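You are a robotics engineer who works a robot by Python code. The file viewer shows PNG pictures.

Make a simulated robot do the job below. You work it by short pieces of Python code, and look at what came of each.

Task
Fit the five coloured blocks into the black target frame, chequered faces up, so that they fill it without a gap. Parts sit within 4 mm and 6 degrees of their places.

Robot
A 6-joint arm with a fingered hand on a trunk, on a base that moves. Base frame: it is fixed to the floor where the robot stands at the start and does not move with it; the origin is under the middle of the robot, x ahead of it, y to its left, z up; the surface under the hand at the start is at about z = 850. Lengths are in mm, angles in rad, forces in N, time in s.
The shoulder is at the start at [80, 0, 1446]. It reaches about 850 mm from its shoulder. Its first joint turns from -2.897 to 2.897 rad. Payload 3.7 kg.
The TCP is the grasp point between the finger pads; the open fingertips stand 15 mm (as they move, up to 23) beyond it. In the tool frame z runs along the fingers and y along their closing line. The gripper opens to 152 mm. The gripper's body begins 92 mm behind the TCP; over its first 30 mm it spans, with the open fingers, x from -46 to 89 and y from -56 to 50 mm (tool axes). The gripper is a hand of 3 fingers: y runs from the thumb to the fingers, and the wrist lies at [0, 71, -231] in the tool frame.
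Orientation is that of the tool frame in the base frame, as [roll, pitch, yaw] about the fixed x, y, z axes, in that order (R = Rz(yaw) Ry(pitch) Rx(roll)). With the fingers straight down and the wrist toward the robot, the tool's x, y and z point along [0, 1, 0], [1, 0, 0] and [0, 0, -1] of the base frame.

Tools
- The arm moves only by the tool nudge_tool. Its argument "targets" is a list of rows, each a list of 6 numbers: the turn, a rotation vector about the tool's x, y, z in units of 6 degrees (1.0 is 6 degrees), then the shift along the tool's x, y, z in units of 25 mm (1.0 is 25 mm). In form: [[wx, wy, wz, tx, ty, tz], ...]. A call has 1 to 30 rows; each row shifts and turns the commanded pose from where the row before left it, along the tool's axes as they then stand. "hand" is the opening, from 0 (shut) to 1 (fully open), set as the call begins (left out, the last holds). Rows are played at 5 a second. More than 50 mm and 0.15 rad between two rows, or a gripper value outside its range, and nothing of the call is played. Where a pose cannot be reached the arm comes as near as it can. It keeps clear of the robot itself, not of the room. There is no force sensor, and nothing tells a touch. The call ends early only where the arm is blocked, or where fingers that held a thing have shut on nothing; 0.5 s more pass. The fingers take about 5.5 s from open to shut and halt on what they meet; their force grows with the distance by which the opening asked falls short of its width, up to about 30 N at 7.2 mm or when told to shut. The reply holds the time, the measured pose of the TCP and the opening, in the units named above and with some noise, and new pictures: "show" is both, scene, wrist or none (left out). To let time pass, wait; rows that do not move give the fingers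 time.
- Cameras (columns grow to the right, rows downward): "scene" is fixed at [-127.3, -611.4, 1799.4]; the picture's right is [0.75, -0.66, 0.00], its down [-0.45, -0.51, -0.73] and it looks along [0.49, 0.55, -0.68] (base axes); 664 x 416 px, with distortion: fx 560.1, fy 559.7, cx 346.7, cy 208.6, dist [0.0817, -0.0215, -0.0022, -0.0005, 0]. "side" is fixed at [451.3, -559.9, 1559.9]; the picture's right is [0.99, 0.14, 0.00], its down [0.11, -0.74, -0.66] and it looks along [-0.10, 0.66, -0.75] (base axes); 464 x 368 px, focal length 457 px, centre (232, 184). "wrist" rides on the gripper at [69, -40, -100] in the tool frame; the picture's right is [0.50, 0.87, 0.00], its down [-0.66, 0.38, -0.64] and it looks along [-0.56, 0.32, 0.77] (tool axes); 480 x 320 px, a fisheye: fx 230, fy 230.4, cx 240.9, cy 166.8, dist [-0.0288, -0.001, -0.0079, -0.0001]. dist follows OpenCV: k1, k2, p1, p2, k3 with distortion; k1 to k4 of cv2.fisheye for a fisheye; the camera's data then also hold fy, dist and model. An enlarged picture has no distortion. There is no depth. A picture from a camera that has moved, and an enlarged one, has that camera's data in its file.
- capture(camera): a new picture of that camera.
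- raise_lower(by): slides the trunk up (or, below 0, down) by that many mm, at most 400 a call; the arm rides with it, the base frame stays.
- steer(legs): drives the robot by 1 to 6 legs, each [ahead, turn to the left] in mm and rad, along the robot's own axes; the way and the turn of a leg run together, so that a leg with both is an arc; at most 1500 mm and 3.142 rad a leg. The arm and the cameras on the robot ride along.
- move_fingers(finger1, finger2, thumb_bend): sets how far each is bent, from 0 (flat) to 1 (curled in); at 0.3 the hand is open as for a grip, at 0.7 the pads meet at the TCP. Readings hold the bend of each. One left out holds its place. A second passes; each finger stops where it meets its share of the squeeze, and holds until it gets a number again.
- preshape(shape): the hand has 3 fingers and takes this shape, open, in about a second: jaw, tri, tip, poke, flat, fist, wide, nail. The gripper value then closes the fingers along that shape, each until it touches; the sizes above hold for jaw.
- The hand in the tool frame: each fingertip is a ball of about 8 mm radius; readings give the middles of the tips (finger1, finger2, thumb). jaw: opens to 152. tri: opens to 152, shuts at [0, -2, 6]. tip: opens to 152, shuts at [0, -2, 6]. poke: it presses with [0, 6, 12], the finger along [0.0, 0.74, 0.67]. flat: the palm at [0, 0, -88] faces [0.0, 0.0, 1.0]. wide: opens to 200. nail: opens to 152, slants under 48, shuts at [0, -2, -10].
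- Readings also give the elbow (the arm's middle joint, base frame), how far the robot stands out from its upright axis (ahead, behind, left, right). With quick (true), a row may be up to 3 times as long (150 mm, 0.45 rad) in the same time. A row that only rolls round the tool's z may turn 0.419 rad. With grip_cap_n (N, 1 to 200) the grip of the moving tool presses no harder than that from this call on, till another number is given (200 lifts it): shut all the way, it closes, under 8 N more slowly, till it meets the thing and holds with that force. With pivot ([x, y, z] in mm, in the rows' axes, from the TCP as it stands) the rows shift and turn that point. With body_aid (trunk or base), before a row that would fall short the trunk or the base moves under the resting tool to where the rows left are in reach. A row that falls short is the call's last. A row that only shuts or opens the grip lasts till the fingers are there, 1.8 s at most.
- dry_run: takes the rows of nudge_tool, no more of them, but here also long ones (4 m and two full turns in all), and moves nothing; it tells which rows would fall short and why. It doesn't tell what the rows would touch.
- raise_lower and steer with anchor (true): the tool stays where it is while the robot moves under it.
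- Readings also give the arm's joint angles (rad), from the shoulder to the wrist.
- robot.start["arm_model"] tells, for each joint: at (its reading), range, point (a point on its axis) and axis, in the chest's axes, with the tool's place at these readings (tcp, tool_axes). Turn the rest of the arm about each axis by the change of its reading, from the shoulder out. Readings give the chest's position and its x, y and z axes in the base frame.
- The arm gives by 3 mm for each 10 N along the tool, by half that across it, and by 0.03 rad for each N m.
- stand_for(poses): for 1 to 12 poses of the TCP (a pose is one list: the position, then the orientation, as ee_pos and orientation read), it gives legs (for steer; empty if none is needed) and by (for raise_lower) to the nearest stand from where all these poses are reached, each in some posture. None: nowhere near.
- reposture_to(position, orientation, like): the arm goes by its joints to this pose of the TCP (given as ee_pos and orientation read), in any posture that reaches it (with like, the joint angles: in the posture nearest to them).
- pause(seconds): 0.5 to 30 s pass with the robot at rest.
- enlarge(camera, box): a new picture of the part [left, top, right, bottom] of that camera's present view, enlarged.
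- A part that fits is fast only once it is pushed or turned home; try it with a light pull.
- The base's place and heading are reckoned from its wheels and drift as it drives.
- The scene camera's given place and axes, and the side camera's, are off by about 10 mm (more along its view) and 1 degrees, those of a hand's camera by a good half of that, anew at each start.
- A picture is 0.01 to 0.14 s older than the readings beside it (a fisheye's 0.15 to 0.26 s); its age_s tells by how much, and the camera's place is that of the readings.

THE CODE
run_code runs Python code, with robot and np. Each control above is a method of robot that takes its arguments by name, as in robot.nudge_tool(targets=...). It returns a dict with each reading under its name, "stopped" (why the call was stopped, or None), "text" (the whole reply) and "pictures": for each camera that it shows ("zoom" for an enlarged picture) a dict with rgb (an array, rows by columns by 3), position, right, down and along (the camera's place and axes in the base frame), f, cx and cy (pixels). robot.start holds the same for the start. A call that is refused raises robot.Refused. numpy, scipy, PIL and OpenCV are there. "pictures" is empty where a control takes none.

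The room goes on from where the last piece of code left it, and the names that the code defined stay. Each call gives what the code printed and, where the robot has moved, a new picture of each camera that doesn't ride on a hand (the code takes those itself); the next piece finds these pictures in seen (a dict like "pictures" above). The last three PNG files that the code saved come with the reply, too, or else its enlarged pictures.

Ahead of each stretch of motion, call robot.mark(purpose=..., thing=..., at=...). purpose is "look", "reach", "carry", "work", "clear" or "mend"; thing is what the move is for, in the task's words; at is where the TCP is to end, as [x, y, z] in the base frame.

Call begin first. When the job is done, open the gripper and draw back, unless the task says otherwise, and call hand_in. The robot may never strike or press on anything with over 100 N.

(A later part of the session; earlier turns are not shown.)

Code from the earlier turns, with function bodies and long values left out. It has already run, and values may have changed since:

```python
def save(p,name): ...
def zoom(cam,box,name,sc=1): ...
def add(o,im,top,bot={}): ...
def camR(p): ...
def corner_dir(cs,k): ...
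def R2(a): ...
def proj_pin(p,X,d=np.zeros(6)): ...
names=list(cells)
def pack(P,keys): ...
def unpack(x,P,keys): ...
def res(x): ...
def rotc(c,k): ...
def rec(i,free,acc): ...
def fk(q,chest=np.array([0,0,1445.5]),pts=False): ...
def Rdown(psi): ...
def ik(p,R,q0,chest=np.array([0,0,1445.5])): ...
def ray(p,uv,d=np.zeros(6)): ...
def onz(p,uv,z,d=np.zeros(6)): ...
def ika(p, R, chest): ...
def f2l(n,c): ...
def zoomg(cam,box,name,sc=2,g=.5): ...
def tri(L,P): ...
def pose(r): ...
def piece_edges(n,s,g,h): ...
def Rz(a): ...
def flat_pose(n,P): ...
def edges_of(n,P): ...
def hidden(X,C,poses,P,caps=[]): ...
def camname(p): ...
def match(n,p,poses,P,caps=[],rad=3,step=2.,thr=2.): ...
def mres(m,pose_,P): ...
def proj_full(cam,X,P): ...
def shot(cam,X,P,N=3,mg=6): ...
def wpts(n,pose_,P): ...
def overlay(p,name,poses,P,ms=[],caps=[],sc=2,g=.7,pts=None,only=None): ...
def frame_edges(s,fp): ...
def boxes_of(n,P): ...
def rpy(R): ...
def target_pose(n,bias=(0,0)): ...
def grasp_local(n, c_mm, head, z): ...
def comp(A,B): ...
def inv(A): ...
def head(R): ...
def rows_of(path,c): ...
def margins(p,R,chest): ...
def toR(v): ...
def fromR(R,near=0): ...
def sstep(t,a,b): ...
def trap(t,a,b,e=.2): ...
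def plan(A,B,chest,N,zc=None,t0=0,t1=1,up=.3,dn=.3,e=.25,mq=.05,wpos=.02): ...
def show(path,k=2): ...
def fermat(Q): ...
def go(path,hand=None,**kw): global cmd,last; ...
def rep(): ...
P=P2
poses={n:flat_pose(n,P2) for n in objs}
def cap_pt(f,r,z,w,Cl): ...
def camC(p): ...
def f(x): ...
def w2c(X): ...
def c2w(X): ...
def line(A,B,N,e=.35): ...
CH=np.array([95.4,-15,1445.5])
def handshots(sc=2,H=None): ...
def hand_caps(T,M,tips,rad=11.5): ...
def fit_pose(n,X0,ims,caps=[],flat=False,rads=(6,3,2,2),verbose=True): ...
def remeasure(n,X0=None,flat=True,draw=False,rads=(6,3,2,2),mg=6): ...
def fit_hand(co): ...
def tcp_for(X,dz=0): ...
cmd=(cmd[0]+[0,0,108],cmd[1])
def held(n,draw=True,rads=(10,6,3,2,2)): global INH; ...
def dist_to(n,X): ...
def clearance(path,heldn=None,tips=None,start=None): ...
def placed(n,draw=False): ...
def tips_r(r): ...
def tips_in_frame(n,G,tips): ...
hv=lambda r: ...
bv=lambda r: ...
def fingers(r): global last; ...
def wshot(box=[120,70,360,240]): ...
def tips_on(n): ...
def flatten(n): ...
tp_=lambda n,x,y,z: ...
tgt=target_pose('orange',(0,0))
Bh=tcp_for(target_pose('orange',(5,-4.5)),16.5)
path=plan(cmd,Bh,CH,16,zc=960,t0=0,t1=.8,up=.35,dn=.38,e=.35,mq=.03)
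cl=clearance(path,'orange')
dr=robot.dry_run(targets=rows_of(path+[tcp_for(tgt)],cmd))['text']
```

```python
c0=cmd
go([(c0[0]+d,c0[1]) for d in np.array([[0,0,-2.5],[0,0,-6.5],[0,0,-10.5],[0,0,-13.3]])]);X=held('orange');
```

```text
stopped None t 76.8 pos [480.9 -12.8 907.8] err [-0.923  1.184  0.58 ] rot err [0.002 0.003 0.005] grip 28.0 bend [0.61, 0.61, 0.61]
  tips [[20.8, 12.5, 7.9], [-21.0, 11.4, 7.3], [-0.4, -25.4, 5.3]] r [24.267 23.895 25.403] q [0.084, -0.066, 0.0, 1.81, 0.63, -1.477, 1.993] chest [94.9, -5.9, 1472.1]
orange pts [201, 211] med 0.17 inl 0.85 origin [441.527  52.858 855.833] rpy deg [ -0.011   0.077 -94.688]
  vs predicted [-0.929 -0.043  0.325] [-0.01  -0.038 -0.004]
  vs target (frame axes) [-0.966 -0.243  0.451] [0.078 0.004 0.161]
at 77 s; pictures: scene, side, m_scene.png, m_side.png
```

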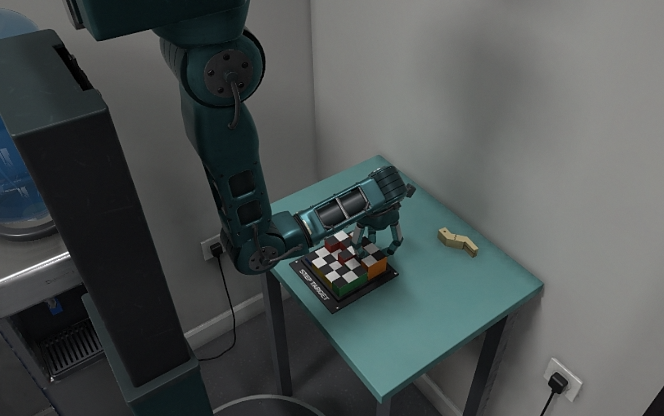

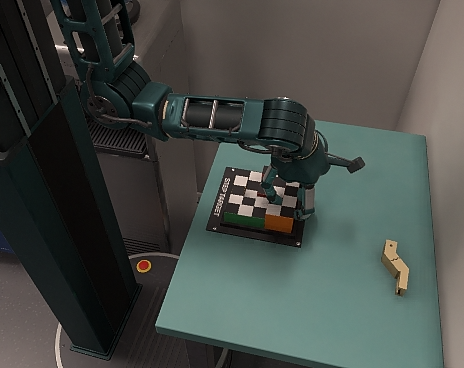

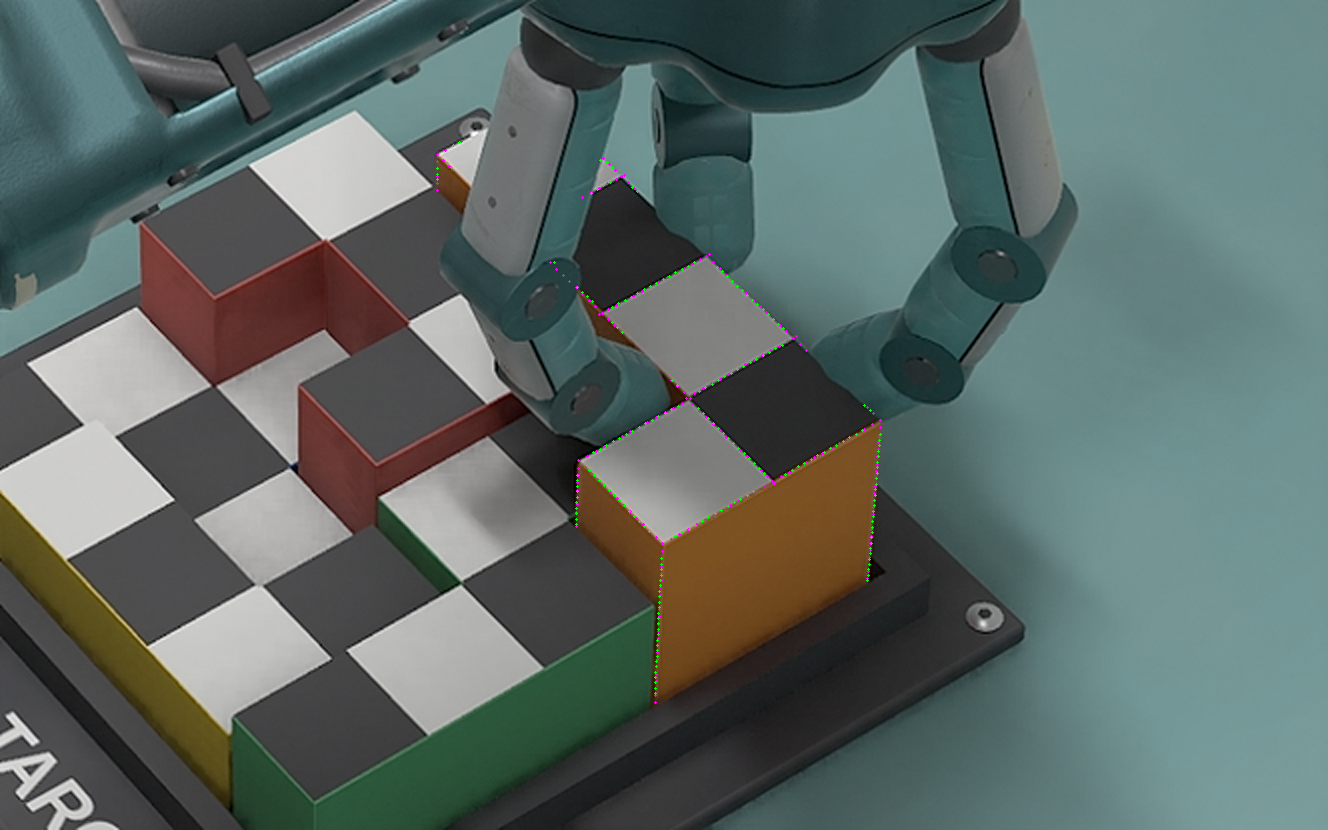

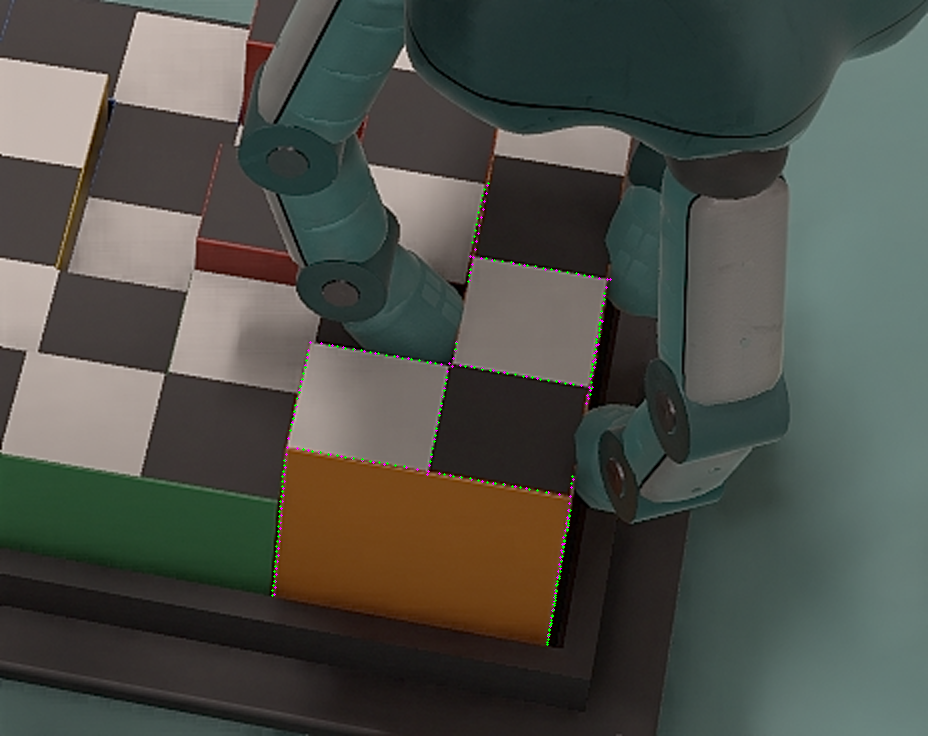

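```python
endp=(cmd[0]+[55,10,100],Rdown(np.radians(-125)))
robot.mark(purpose='clear',thing='orange block',at=[float(x) for x in endp[0]])
go([cmd],hand=hv(34));placed('orange')
path=plan(cmd,endp,CH,9,zc=endp[0][2],t0=.3,up=.85,e=.45)
dr=robot.dry_run(targets=rows_of(path,cmd))['text'];print(dr)
if dr.startswith('every'):
    go(path,hand=1.0)
    for n in names: placed(n)
    X=remeasure('frame');print(X[0]-poses['frame'][0])
    Xf=np.r_[wpts('frame',poses['frame'],P),wpts('orange',poses['orange'],P),wpts('red',poses['red'],P)]
    for c in('scene','side'): overlay(shot(c,Xf,P),'e_'+c+'.png',{},P)
    zoom('side',[315,230,420,315],'wood_side',2)
```

```text
stopped None t 78.2 pos [481.  -12.9 907.8] err [-0.823  1.084  0.58 ] rot err [0.002 0.003 0.005] grip 51.9 bend [0.56, 0.56, 0.56]
  tips [[30.3, 17.4, 6.1], [-29.4, 16.8, 6.6], [0.4, -35.1, 5.5]] r [34.941 33.861 35.102] q [0.084, -0.066, 0.0, 1.81, 0.63, -1.475, 1.993] chest [94.8, -6.0, 1472.1]
orange pts [238, 260] med 0.17 inl 0.83 origin [441.428  52.697 854.942] rpy deg [  0.188  -0.105 -94.843]
  off nominal [-1.212 -0.503 -0.133] [-0.121 -0.179  0.006]
plan: q5 margin 0.300 reach 173 tilt 1.0 dev 0 step 22mm 0.006rad
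every row is in reach
fingertips at the last pose, as now bent (base frame): [[551.0, -34.0, 1002.0], [502.0, 0.0, 1003.0], [556.0, 26.0, 1002.0]]
stopped None t 80.4 pos [ 536.5   -3.9 1008.2] err [-0.323  0.084  0.98 ] rot err [0.    0.001 0.007] grip 151.4 bend [0.3, 0.3, 0.3]
  tips [[72.8, 41.3, 6.1], [-73.3, 42.2, 5.3], [0.4, -84.2, 6.1]] r [83.699 84.58  84.201] q [0.028, 0.136, 0.0, 1.955, 0.621, -1.709, 2.239] chest [94.8, -6.0, 1472.1]
red pts [269, 244] med 0.16 inl 0.79 origin [411.692   3.25  855.276] rpy deg [-0.055 -0.102 -4.966]
  off nominal [-0.689 -0.549 -0.005] [-0.063 -0.097 -0.118]
yellow pts [171, 143] med 0.15 inl 0.91 origin [410.129 -21.361 855.256] rpy deg [ 0.272  0.068 85.705]
  off nominal [-0.556  0.44   0.076] [-0.046  0.277  0.554]
green pts [246, 214] med 0.17 inl 0.86 origin [359.913   7.303 854.897] rpy deg [  0.134  -0.315 -94.385]
  off nominal [-0.676 -0.386 -0.114] [-0.325 -0.108  0.464]
orange pts [282, 354] med 0.19 inl 0.82 origin [441.298  52.608 855.097] rpy deg [  0.138  -0.105 -94.786]
  off nominal [-1.275 -0.57  -0.009] [-0.116 -0.129  0.063]
blue pts [150, 113] med 0.08 inl 0.92 origin [444.457  78.958 855.343] rpy deg [  0.061  -0.104 174.953]
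  off nominal [-0.536  0.151  0.154] [-0.052  0.109 -0.198]
frame pts [723, 644] med 0.06 inl 0.95 origin [356.496 -43.588 855.296] rpy deg [ 0.     0.    -4.835]
[-0.01  -0.026  0.   ]
wood_side (368, 464, 3) 1979.1 -354.6 -199.2
at 80 s; pictures: scene, side, e_scene.png, e_side.png, wood_side.png
```

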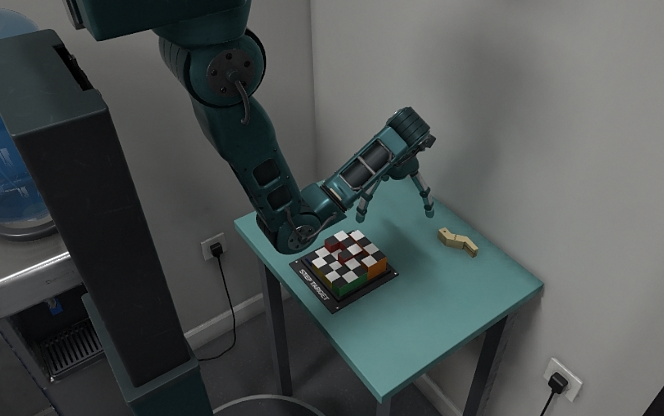

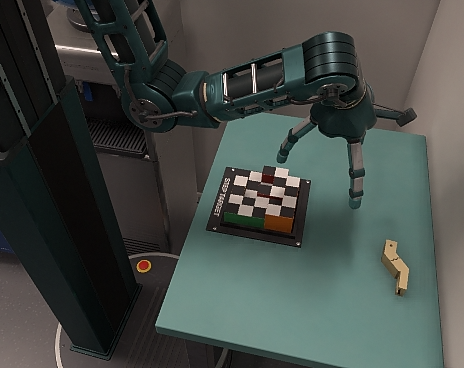

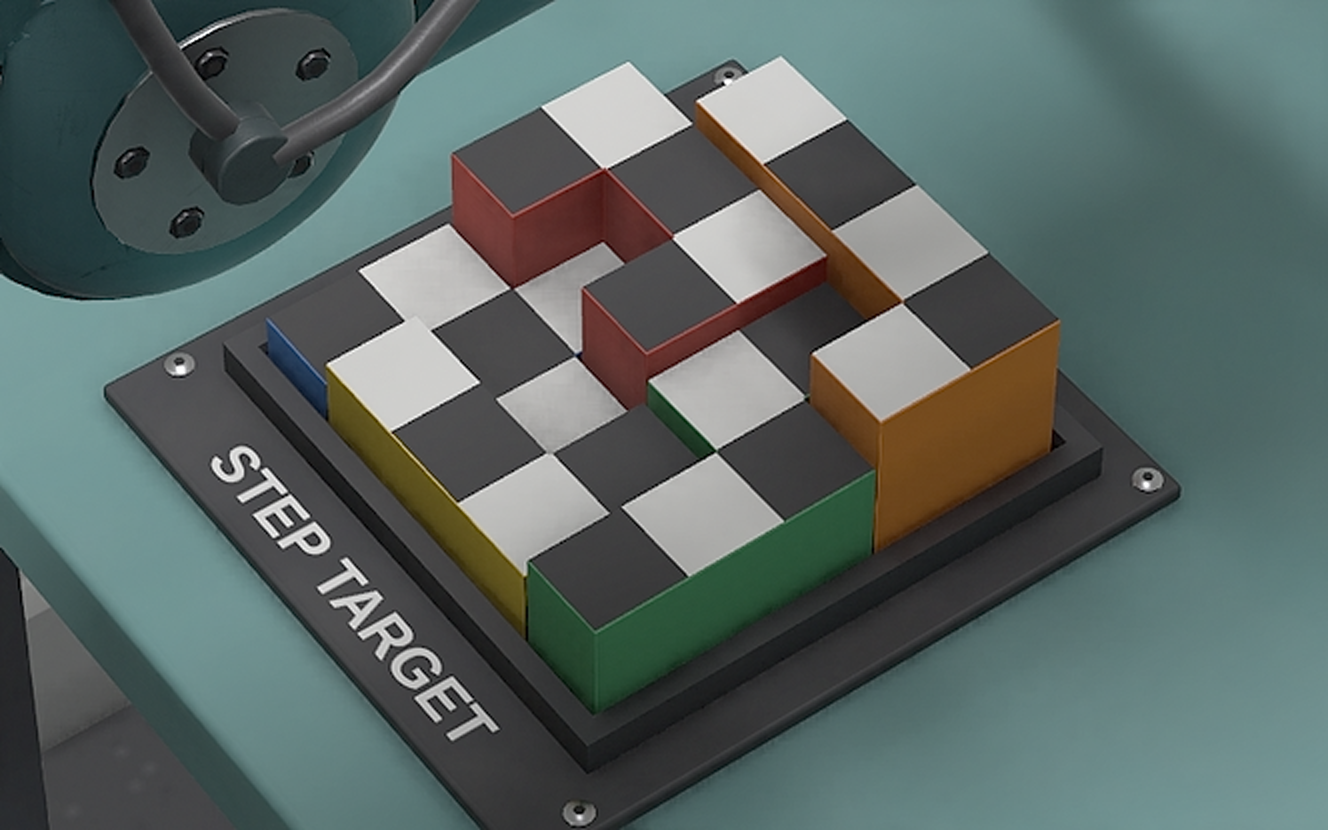

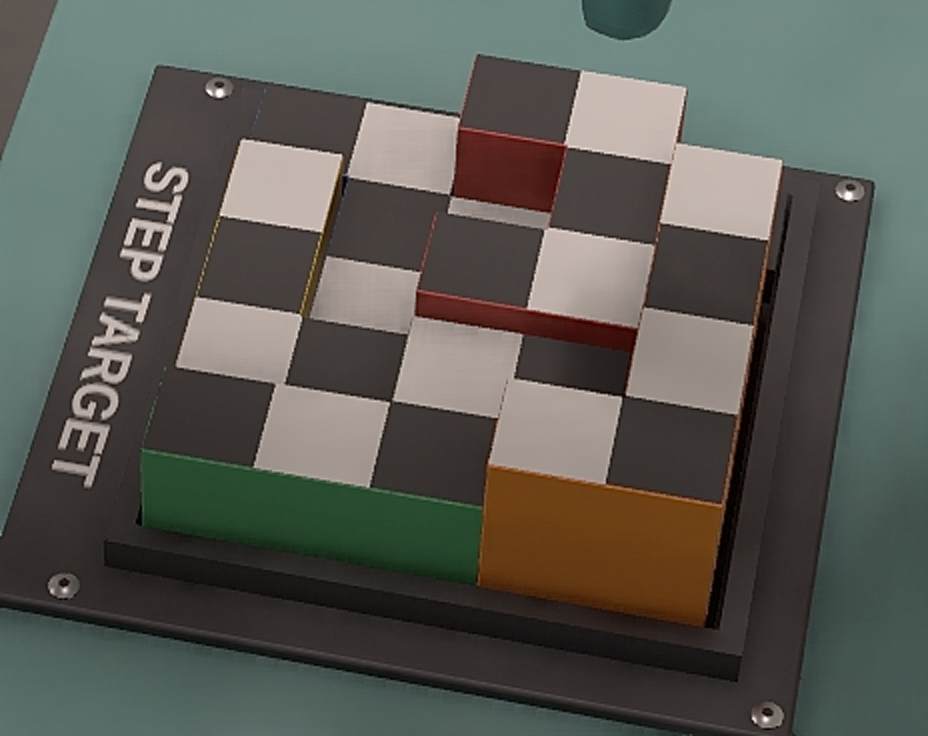

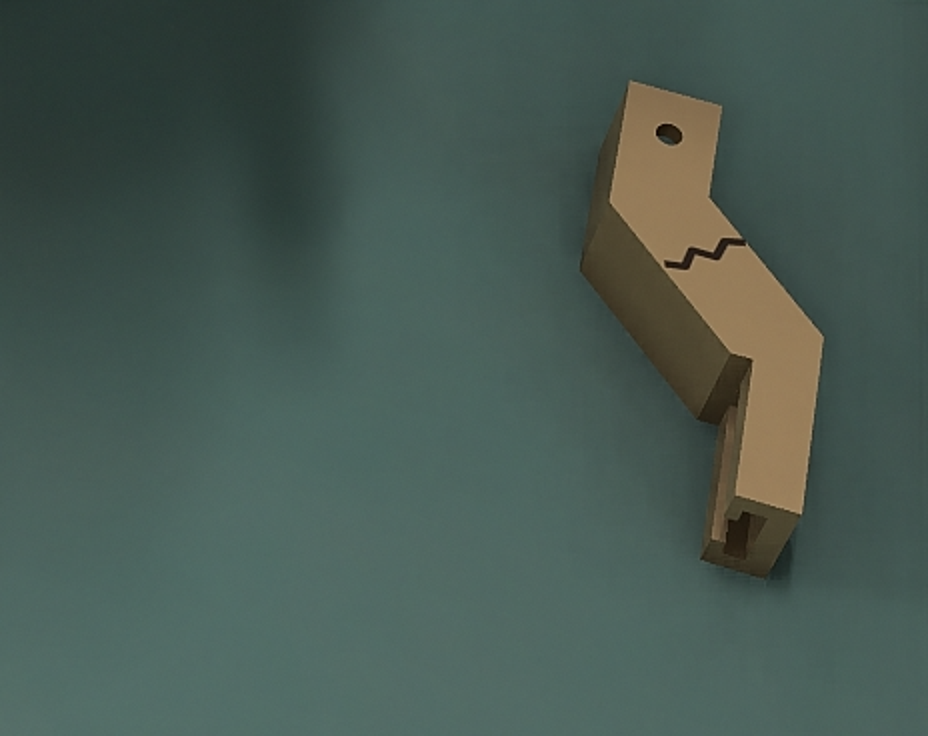

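Request:
hand_in()

```text
Handed in.
```

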